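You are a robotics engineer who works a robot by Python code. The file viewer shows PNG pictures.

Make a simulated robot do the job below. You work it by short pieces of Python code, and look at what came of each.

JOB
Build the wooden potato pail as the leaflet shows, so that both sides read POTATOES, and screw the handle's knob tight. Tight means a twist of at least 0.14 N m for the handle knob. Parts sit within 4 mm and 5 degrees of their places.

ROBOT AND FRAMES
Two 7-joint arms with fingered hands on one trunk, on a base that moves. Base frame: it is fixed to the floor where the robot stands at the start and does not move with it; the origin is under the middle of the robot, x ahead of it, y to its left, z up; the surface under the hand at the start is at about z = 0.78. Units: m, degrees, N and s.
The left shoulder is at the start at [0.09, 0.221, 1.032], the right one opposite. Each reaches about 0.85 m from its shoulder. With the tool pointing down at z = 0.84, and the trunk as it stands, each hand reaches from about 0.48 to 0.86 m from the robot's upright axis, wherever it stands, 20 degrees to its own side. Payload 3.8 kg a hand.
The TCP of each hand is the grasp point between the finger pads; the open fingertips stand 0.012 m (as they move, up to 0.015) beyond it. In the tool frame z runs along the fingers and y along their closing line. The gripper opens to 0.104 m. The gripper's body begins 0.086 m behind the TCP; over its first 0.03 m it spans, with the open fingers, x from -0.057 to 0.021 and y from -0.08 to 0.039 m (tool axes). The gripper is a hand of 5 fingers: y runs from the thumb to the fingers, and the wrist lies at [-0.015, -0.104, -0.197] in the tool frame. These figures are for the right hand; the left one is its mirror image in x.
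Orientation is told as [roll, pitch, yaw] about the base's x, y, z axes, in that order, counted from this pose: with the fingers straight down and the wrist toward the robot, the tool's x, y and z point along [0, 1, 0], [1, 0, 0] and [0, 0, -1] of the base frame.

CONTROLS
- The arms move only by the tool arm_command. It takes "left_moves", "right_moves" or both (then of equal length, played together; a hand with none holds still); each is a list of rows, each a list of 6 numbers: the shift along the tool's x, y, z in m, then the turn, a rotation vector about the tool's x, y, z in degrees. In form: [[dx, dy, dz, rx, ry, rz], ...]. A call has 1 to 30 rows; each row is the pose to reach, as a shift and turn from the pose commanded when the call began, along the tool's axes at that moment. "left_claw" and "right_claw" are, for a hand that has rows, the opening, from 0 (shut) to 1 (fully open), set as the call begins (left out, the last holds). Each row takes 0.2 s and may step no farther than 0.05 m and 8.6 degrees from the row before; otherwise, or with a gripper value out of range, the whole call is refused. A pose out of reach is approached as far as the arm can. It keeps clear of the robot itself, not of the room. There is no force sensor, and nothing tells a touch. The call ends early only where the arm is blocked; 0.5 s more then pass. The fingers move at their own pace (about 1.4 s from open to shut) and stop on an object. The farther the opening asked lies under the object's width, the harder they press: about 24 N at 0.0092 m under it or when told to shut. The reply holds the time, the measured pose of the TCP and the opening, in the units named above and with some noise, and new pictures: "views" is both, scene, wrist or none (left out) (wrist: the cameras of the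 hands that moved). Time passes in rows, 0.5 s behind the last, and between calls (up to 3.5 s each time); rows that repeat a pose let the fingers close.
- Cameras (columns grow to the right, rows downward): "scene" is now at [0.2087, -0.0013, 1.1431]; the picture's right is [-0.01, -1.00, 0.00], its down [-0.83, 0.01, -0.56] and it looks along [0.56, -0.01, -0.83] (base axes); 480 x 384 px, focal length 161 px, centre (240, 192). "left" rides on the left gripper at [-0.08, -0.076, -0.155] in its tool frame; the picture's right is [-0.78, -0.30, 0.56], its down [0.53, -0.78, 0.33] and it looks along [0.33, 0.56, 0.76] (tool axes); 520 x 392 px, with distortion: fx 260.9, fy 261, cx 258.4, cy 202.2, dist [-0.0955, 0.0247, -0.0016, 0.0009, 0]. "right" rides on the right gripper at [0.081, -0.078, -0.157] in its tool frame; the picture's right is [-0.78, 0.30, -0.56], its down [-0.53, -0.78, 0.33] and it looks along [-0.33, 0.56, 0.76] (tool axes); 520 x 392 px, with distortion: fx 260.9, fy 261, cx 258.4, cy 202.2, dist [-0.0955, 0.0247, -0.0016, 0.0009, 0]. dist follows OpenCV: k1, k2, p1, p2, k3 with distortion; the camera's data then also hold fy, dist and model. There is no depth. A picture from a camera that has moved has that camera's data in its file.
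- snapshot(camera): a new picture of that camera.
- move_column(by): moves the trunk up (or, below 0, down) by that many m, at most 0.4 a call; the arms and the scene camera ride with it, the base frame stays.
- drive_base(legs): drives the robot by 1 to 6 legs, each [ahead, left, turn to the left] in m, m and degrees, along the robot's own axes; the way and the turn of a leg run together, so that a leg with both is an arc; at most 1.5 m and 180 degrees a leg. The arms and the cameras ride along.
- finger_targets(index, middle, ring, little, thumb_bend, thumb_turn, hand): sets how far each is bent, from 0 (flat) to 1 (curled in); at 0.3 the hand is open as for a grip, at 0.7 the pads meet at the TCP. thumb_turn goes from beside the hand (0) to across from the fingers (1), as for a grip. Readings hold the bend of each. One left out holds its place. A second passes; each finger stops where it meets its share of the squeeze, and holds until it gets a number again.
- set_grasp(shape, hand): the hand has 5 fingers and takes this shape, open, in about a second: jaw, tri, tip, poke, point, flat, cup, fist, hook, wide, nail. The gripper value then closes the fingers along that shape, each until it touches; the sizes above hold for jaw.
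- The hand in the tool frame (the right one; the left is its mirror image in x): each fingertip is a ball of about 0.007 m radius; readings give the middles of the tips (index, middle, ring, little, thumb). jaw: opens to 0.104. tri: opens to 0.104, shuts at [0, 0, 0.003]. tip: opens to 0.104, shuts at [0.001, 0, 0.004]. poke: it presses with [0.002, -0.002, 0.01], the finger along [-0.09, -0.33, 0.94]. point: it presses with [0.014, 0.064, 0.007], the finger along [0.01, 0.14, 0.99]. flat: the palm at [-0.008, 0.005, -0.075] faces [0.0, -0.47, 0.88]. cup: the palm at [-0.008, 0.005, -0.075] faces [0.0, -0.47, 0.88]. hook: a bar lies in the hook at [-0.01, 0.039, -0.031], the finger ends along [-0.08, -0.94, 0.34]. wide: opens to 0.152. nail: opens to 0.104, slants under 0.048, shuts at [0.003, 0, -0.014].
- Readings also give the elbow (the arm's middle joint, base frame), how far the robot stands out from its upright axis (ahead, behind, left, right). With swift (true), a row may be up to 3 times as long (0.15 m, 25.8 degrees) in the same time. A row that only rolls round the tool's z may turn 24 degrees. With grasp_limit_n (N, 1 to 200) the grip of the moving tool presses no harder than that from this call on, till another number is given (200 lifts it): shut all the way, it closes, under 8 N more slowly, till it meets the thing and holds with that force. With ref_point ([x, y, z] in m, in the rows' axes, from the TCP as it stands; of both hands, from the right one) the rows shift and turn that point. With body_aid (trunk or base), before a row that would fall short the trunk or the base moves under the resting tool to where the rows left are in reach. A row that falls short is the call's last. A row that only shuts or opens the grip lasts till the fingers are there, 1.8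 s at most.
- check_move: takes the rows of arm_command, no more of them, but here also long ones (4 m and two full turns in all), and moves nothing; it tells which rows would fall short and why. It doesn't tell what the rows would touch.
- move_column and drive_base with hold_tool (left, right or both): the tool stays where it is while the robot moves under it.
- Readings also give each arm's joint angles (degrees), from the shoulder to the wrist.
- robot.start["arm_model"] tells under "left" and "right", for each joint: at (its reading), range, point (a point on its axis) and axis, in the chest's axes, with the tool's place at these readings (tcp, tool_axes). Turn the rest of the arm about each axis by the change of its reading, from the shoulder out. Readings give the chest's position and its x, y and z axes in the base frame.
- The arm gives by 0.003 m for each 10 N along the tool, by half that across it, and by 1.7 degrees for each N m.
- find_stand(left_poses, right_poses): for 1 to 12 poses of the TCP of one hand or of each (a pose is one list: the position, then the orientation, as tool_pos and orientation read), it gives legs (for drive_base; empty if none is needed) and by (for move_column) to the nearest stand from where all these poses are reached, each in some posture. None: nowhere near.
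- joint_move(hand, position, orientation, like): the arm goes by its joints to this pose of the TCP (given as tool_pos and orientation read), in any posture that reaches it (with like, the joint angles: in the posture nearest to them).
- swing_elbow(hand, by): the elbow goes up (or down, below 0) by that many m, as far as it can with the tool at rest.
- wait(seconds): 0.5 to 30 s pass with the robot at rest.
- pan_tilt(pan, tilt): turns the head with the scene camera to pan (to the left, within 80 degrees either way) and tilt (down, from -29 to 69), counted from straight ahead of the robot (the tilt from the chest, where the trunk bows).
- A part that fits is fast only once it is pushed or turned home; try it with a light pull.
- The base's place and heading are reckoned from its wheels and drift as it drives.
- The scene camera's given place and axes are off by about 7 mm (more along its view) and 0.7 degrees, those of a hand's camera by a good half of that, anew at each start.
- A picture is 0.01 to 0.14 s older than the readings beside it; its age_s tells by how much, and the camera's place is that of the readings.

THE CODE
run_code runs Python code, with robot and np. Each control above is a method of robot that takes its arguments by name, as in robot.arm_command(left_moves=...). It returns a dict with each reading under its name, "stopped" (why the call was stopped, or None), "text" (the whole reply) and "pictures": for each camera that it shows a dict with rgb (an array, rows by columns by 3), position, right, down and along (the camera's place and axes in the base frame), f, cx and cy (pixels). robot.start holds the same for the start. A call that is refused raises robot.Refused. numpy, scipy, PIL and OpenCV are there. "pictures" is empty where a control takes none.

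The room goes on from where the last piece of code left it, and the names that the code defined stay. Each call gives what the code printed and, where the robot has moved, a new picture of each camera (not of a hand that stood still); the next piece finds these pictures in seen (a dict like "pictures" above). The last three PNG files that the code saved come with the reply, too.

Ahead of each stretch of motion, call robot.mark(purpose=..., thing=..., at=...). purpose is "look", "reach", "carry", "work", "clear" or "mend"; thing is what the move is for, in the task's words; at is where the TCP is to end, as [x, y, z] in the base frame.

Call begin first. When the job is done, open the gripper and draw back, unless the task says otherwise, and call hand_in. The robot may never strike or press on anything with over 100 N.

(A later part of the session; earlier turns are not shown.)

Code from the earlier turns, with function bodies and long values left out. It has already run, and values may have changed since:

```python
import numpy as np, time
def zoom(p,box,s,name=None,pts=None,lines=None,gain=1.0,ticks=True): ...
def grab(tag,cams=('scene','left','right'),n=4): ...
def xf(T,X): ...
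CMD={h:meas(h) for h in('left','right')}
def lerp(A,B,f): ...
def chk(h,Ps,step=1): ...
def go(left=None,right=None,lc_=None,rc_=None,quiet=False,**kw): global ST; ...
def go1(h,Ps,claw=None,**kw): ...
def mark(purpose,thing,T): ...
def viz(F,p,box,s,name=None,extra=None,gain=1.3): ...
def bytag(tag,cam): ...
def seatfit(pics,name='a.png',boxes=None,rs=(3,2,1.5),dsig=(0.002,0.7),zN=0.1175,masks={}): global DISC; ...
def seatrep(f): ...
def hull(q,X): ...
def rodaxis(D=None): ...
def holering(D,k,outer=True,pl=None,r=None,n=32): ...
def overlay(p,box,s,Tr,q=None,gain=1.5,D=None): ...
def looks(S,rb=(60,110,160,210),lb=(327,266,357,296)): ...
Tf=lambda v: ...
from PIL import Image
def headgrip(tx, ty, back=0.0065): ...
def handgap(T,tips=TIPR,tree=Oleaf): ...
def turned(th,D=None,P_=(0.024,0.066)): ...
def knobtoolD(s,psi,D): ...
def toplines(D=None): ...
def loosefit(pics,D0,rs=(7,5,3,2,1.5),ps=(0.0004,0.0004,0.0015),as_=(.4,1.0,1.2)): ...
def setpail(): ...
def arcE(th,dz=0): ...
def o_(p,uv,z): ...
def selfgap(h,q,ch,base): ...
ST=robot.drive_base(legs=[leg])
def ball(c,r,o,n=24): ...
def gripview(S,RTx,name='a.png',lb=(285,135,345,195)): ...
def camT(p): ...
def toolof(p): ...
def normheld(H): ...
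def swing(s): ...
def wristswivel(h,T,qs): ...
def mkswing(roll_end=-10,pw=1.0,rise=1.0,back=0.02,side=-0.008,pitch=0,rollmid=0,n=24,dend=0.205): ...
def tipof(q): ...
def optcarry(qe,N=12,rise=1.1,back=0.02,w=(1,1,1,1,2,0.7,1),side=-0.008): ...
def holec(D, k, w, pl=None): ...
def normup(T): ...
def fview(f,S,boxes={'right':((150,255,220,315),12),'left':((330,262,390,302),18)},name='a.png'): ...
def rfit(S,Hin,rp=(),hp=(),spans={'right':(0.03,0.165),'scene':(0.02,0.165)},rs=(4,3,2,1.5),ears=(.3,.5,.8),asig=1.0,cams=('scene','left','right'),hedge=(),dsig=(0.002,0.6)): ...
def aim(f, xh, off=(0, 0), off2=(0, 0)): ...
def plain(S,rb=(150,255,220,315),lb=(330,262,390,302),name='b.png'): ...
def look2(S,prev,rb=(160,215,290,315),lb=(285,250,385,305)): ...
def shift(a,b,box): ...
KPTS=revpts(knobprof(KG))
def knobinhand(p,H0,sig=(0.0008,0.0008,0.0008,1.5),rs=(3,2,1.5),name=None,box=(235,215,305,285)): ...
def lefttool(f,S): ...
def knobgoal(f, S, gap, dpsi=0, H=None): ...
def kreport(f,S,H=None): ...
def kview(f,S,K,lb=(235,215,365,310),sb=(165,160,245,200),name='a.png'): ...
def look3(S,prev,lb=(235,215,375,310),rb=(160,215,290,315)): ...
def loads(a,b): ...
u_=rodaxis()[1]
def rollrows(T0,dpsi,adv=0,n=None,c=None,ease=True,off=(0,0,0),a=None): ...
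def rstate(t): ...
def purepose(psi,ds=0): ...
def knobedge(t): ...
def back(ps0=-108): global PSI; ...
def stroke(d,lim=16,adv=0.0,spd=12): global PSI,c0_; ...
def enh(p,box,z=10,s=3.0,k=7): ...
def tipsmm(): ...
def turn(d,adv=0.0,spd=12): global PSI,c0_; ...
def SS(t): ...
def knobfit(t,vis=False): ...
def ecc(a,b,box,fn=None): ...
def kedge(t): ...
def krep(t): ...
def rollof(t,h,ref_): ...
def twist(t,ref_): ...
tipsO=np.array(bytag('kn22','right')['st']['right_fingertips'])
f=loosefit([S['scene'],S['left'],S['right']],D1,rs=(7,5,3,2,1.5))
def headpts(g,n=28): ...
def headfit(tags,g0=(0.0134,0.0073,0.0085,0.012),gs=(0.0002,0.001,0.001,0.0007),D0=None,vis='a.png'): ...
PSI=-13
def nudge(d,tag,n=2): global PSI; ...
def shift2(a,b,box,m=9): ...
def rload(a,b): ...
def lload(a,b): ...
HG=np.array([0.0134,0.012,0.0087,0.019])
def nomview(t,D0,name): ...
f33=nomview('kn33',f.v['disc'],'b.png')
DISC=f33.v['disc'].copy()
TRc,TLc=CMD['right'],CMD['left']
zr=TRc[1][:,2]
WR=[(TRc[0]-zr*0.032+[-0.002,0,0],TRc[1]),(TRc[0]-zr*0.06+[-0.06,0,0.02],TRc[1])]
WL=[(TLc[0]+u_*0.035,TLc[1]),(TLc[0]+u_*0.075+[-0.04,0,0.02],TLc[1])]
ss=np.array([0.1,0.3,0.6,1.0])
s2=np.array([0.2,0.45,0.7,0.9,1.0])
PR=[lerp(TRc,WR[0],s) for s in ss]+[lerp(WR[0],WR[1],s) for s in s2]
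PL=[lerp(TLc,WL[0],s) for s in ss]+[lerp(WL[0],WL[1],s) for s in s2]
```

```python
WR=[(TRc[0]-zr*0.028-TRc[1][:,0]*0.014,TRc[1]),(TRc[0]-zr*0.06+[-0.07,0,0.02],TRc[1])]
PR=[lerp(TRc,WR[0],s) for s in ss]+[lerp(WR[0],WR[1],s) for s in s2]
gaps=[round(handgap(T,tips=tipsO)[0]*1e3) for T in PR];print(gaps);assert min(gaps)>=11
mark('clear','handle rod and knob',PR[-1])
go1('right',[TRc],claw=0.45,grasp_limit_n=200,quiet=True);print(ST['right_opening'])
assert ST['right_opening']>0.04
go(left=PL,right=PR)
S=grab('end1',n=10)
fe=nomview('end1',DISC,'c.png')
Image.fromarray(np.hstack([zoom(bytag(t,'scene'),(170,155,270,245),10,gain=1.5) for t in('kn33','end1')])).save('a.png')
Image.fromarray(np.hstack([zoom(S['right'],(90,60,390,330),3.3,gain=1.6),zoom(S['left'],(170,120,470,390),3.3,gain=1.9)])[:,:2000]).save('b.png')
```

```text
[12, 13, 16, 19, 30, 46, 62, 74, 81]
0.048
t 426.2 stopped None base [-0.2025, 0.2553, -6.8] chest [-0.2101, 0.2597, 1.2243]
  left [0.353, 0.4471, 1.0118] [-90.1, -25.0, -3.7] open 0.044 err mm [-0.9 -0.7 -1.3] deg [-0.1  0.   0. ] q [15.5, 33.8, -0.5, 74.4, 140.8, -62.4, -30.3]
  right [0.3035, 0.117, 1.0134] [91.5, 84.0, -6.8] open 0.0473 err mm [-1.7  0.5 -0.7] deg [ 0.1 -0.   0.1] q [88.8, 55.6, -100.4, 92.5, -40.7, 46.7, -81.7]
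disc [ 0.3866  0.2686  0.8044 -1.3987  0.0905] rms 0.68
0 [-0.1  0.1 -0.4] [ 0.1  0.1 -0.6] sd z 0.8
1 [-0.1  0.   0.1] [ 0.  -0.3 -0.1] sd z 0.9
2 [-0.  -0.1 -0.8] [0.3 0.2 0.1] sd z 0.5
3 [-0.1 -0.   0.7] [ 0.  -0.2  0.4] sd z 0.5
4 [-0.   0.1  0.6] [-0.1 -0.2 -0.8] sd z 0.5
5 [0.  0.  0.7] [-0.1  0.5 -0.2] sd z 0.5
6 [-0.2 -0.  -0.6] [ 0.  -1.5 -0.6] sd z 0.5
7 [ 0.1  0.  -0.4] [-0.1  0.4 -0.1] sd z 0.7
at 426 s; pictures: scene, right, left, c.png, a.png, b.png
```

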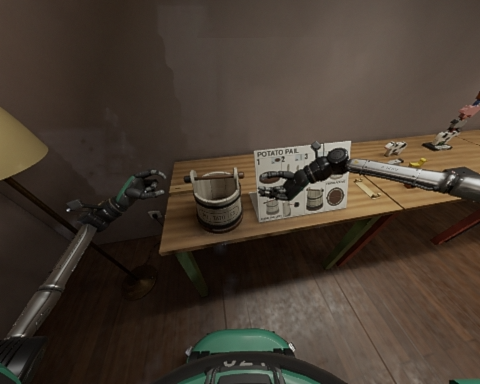

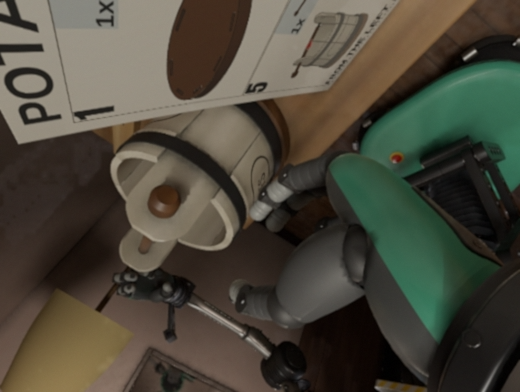

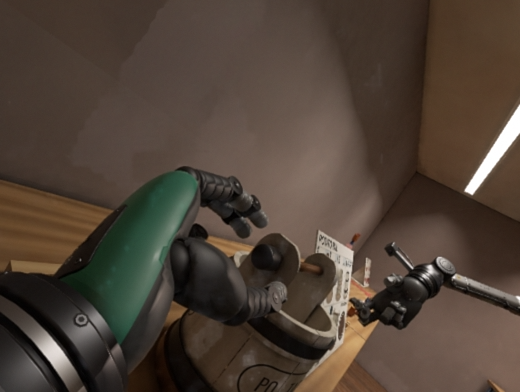

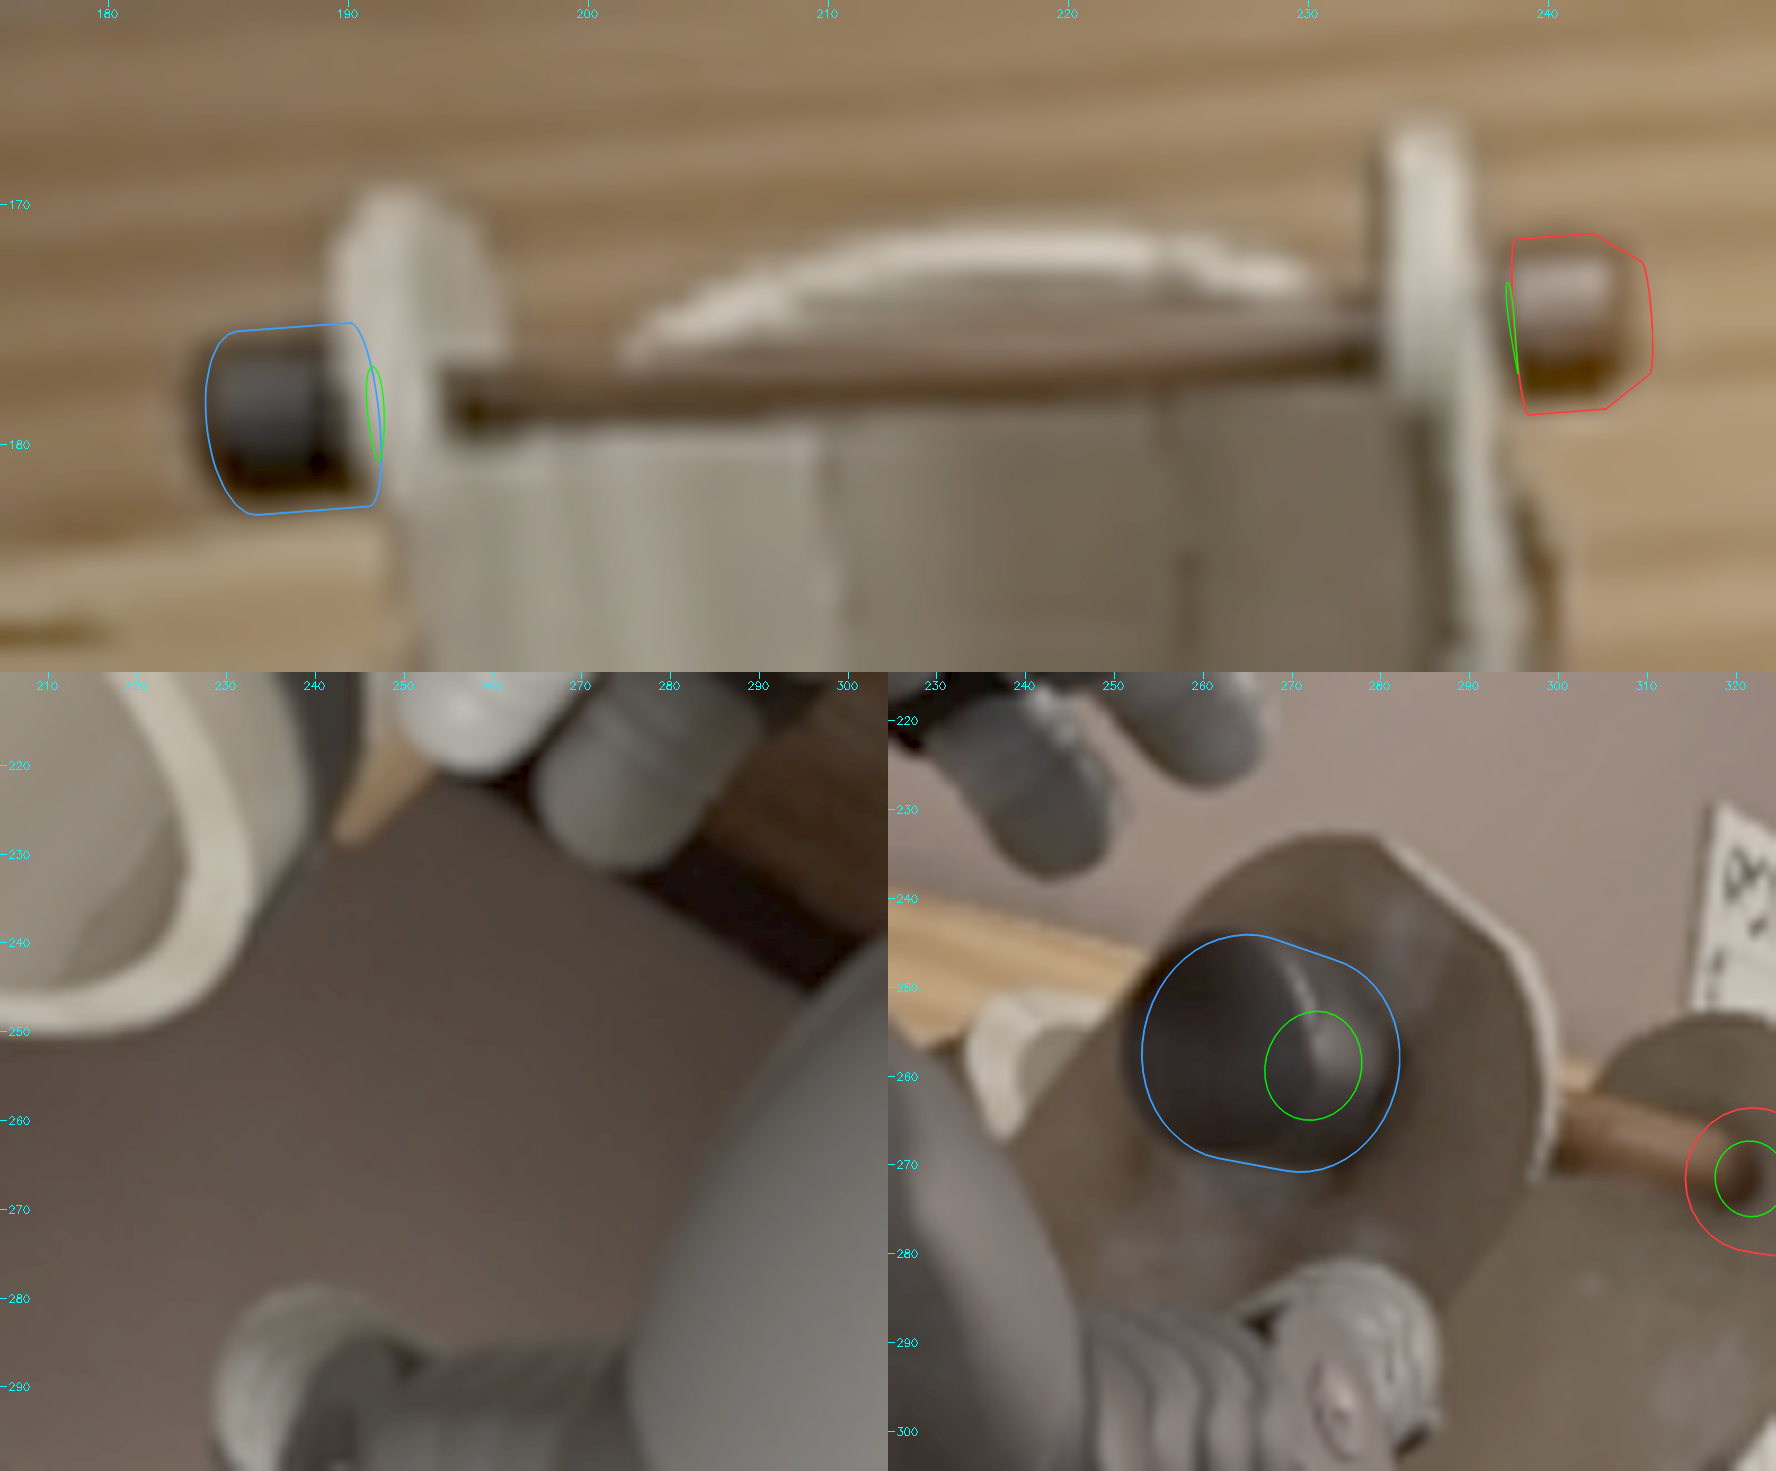

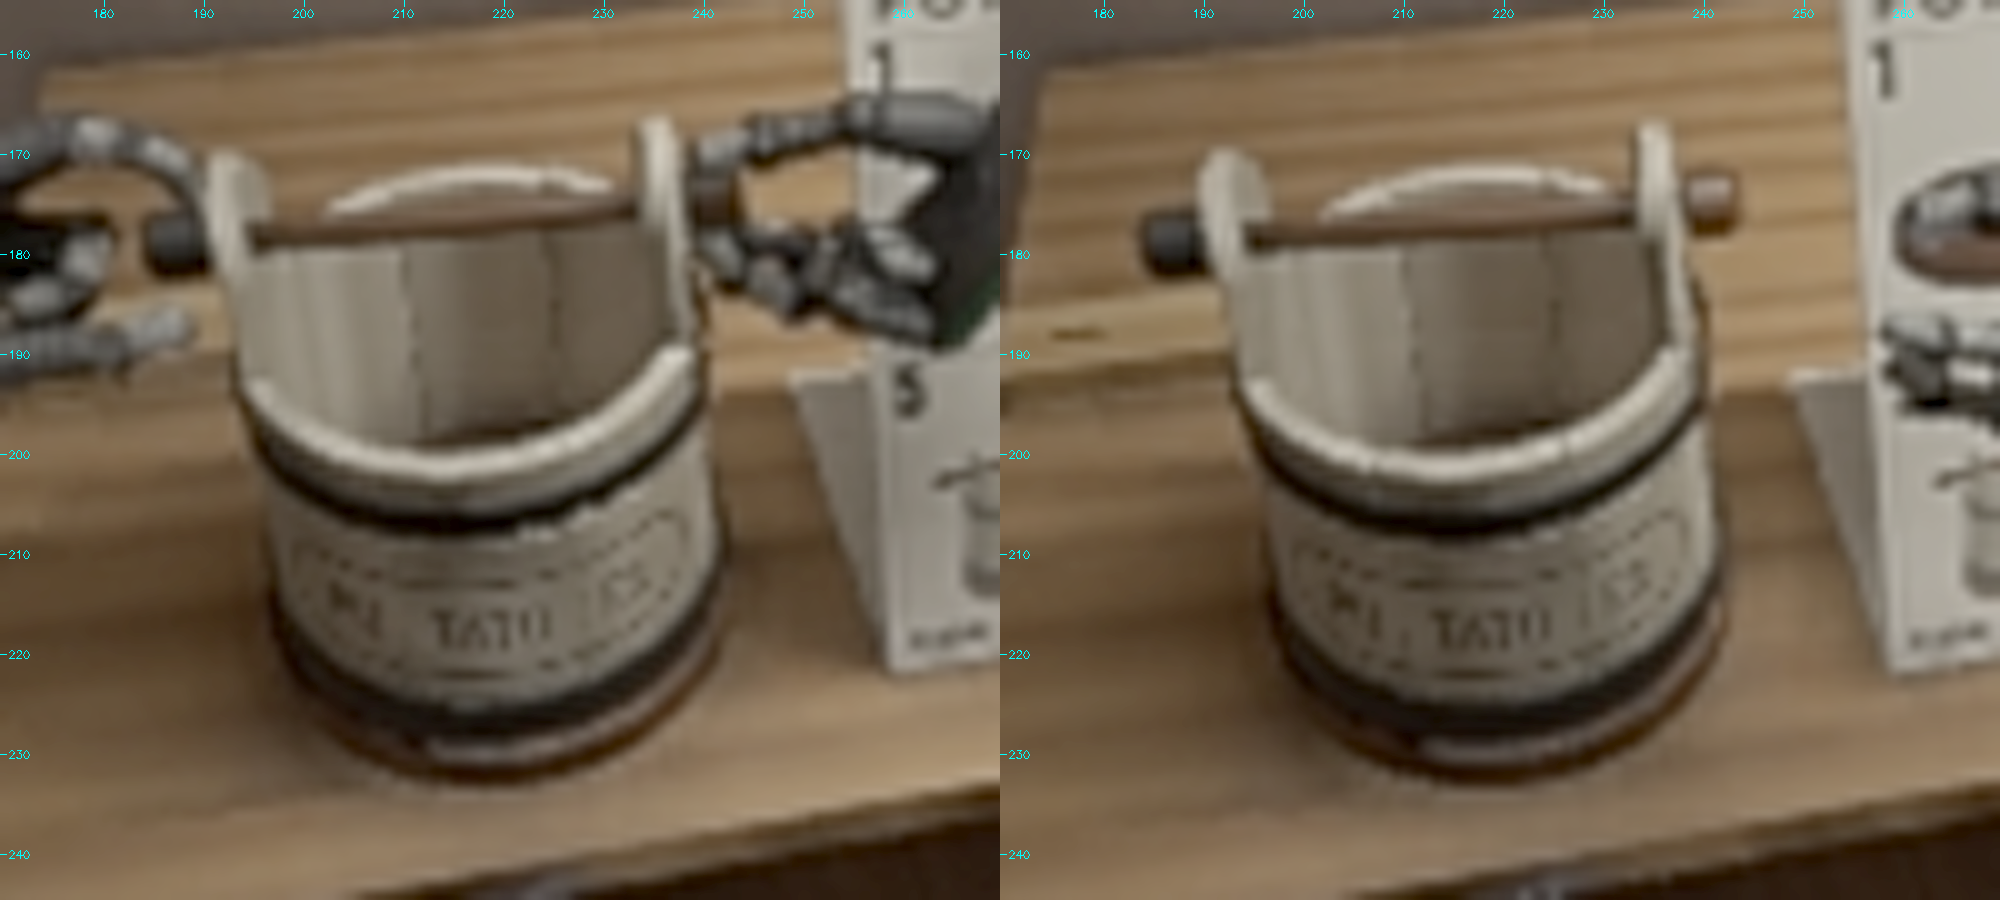

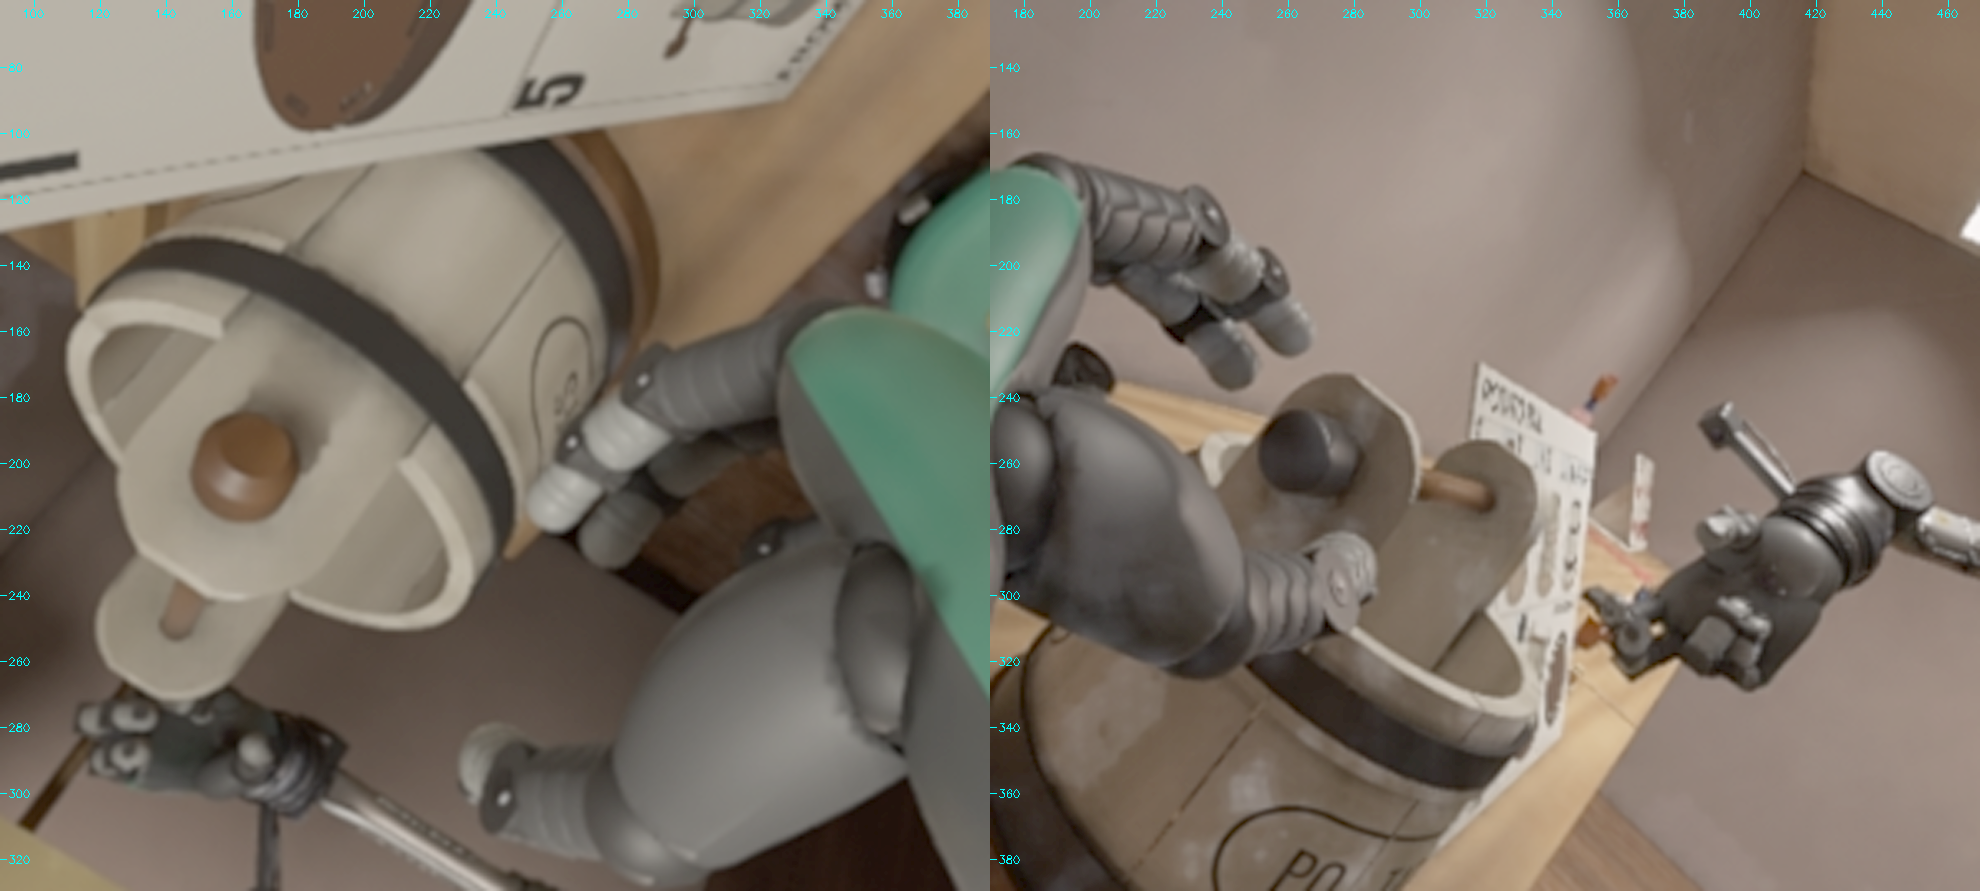

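```python
DISC=np.array([0.3862,0.2705,0.8044,-1.3,DISC[4]])
try:
    fs=seatfit([S['scene'],S['left'],S['right']],name=None,rs=(4,3,2,1.5))
except Exception as e:
    print('retry',e);fs=seatfit([S['scene'],S['left'],S['right']],rs=(4,3,2,1.5))
seatrep(fs);print(fs.v.keys(),fs.v['disc'],fs.v['N'],fs.v['W'])
c,u=rodaxis(fs.v['disc']);y=np.cross([0,0,1.],u);T=(c-u*0.0868,np.c_[u,y,np.cross(u,y)]);K=(xf(T,np.array([0.1745,0,0])),np.c_[T[1][:,1],T[1][:,2],T[1][:,0]])
ims=[]
for cm,b in(('scene',(176,162,250,190)),('right',(120,165,220,255)),('left',(235,222,335,312))):
    q=fs.cam(S[cm]);L=[(np.vstack([hull(q,xf(K,KPTS))]*2),2),(np.vstack([hull(q,xf(T,headpts(HG)))]*2),1)]
    ims.append(zoom(q,b,24 if cm=='scene' else 8.88,gain=1.7,lines=L))
w=min(ims[0].shape[1],ims[1].shape[1]*2);Image.fromarray(np.vstack([ims[0][:,:w],np.hstack(ims[1:])[:,:w]])).save('c.png')
Image.fromarray(np.hstack([viz(fs,S['right'],(100,85,300,280),5),viz(fs,S['scene'],(180,160,250,240),12)[:975]])[:,:2000] if False else viz(fs,S['right'],(100,85,300,280),6)).save('b.png')
Image.fromarray(viz(fs,S['scene'],(178,160,252,240),14)).save('a.png')
```

```text
disc [ 0.387   0.2687  0.8045 -1.7547  0.0905] moved [ 0.8 -1.8  0.1] rms 0.66
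N off mm [-0.1 -0.2  1.2] tilt [-0.9  0.9] sd [0.7 0.7 0.4]
W off mm [ 0.3 -0.2 -2.2] tilt [-2.2  2.3] sd [0.8 0.8 0.6]
N [1.0, 2.6, 3.2, 2.6]
W [-2.4, 1.8, 3.1, 1.4]
0 [-0.1  0.   0.1] [ 0.1 -0.1 -0.3]
1 [-0.1  0.   0.1] [-0.  -0.2 -0.2]
2 [ 0.  -0.  -0.6] [ 0.   0.2 -0.1]
3 [-0.1 -0.1  0.5] [ 0.  -0.1  0.4]
4 [-0.   0.1  0.3] [-0.1 -0.1 -0.6]
5 [0.  0.  0.5] [-0.1  0.5 -0. ]
6 [-0.2 -0.  -0.6] [-0.  -1.4 -0.6]
7 [ 0.1  0.  -0.1] [-0.   0.4 -0. ]
dict_keys(['disc', 'slot', 'N', 'W', 'pl2', 'pl6', 'pl1', 'pl0', 'pl7', 'pl3', 'pl5', 'pl4', 'pic_end1_scene', 'pic_end1_left', 'pic_end1_right']) [ 0.387   0.2687  0.8045 -1.7547  0.0905] [-0.0001 -0.0002  0.0012 -0.0157  0.0149 -0.    ] [ 0.0003 -0.0002 -0.0022 -0.0376  0.041   0.    ]
at 426 s; pictures: c.png, b.png, a.png
```

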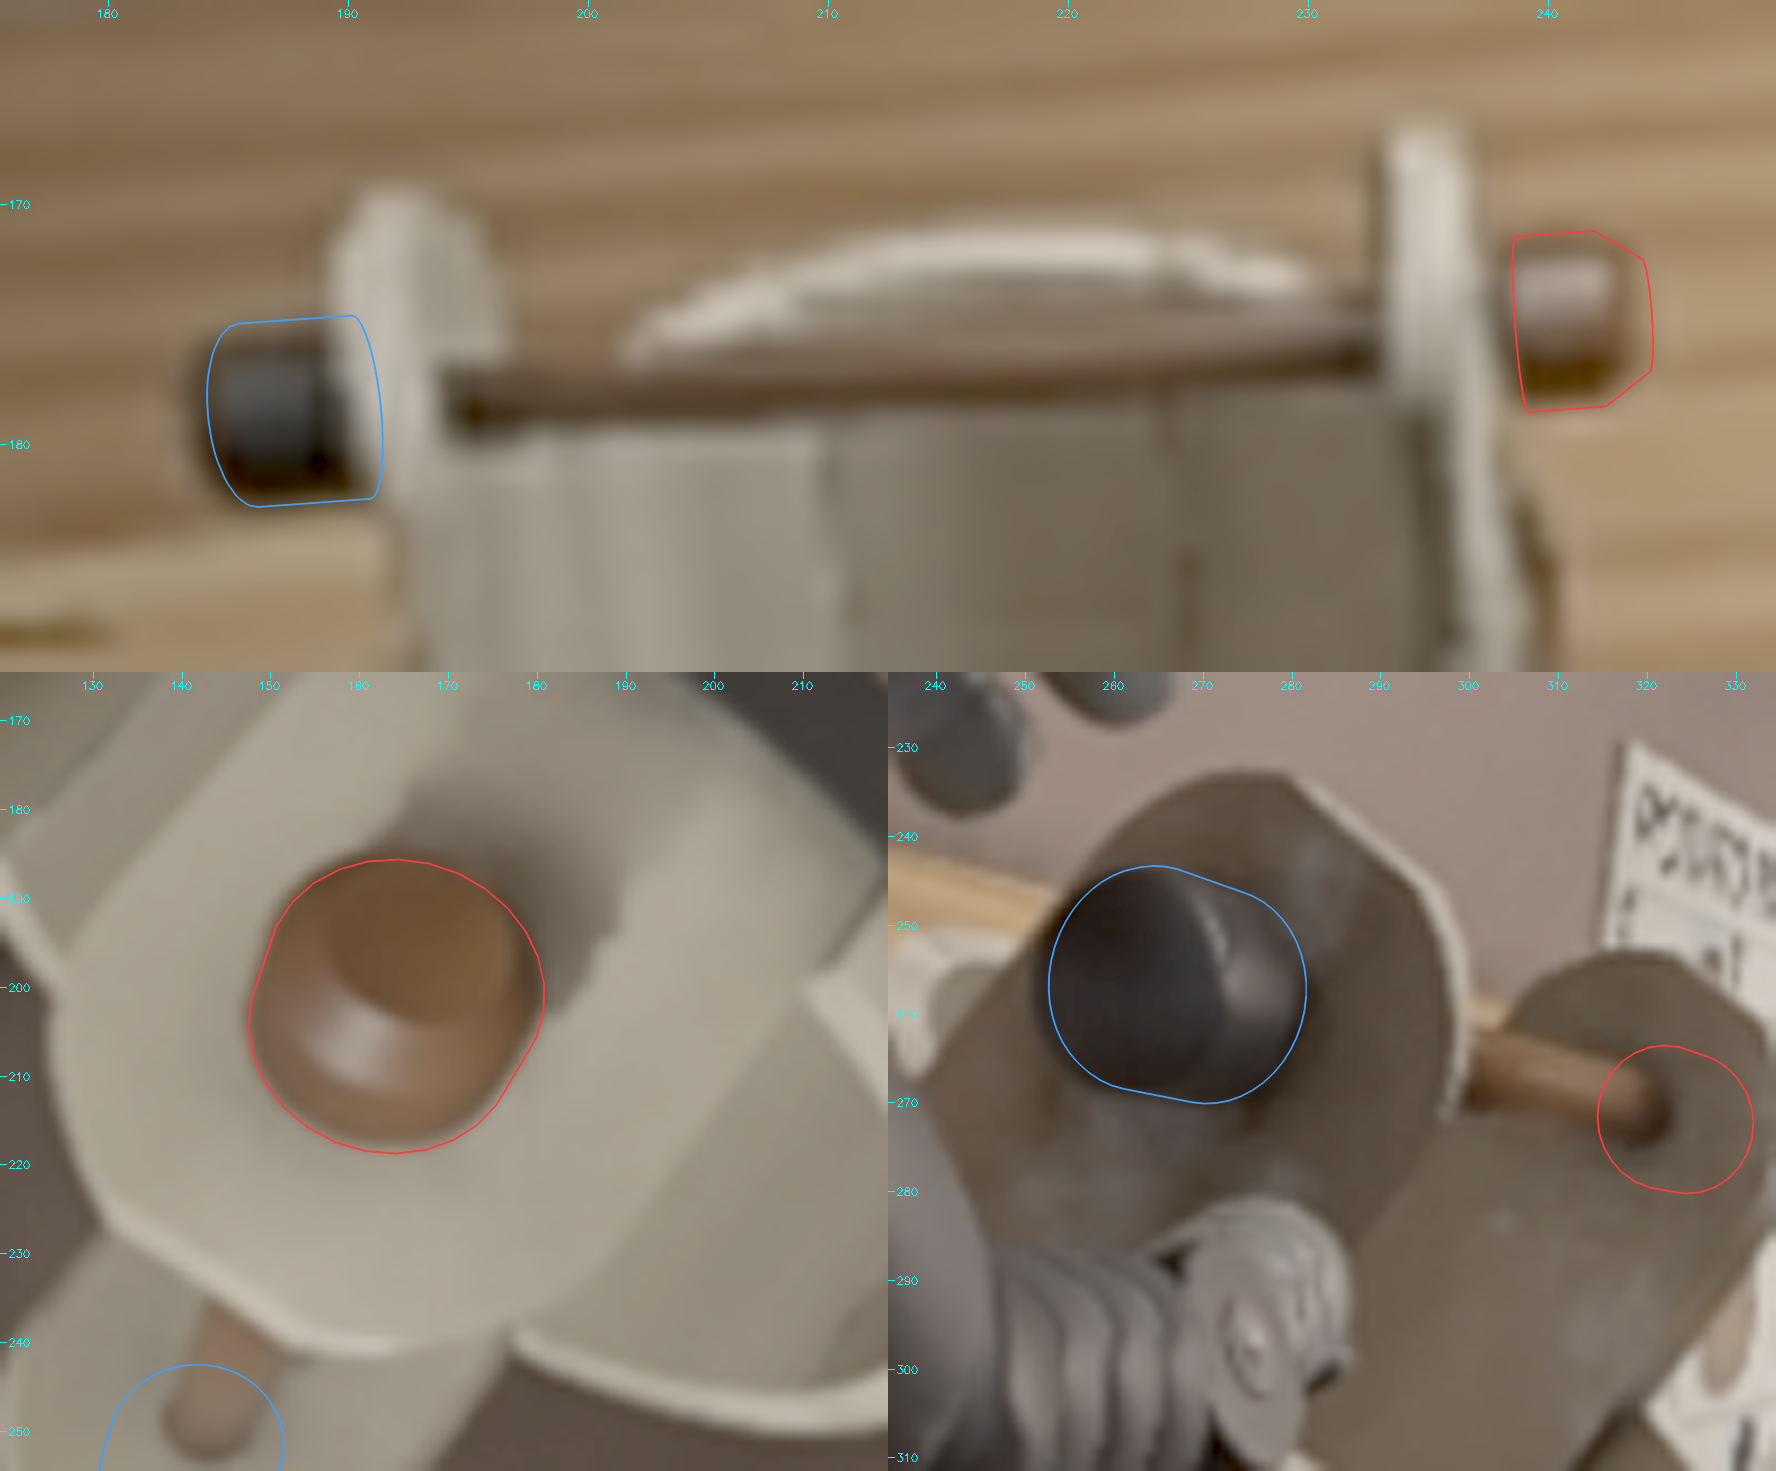

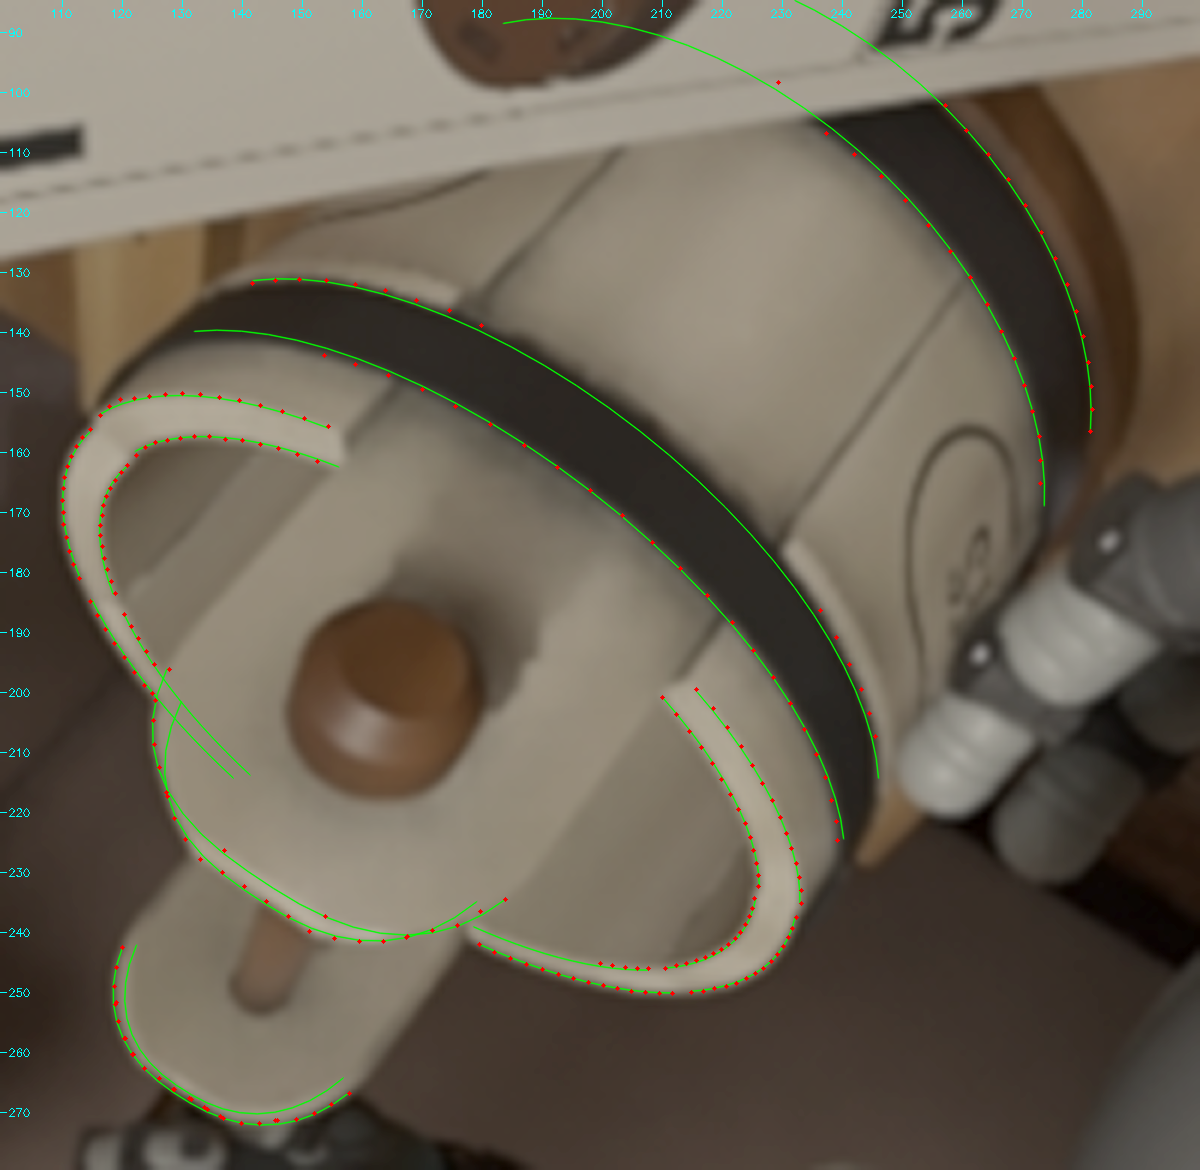

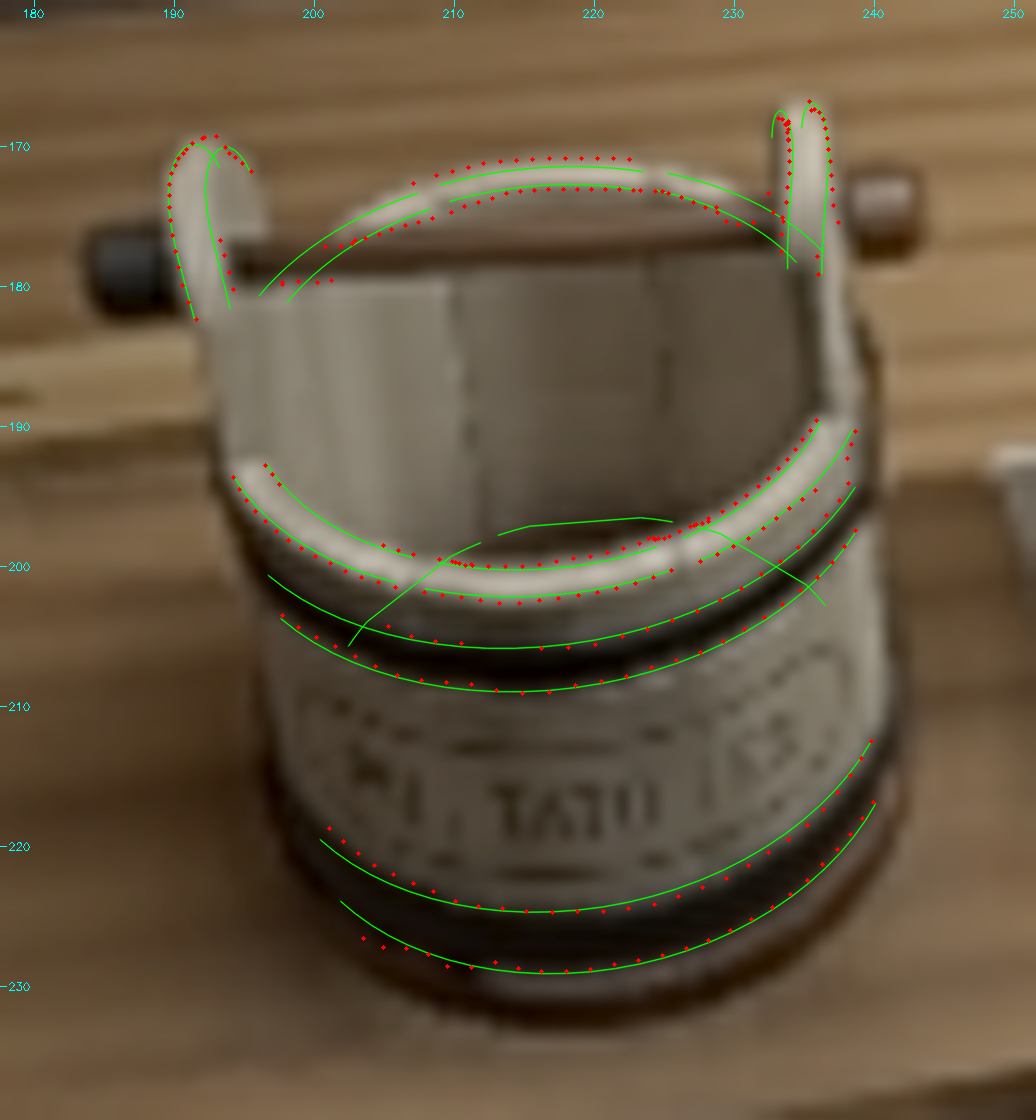

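Request:
hand_in()

```text
Handed in.
```

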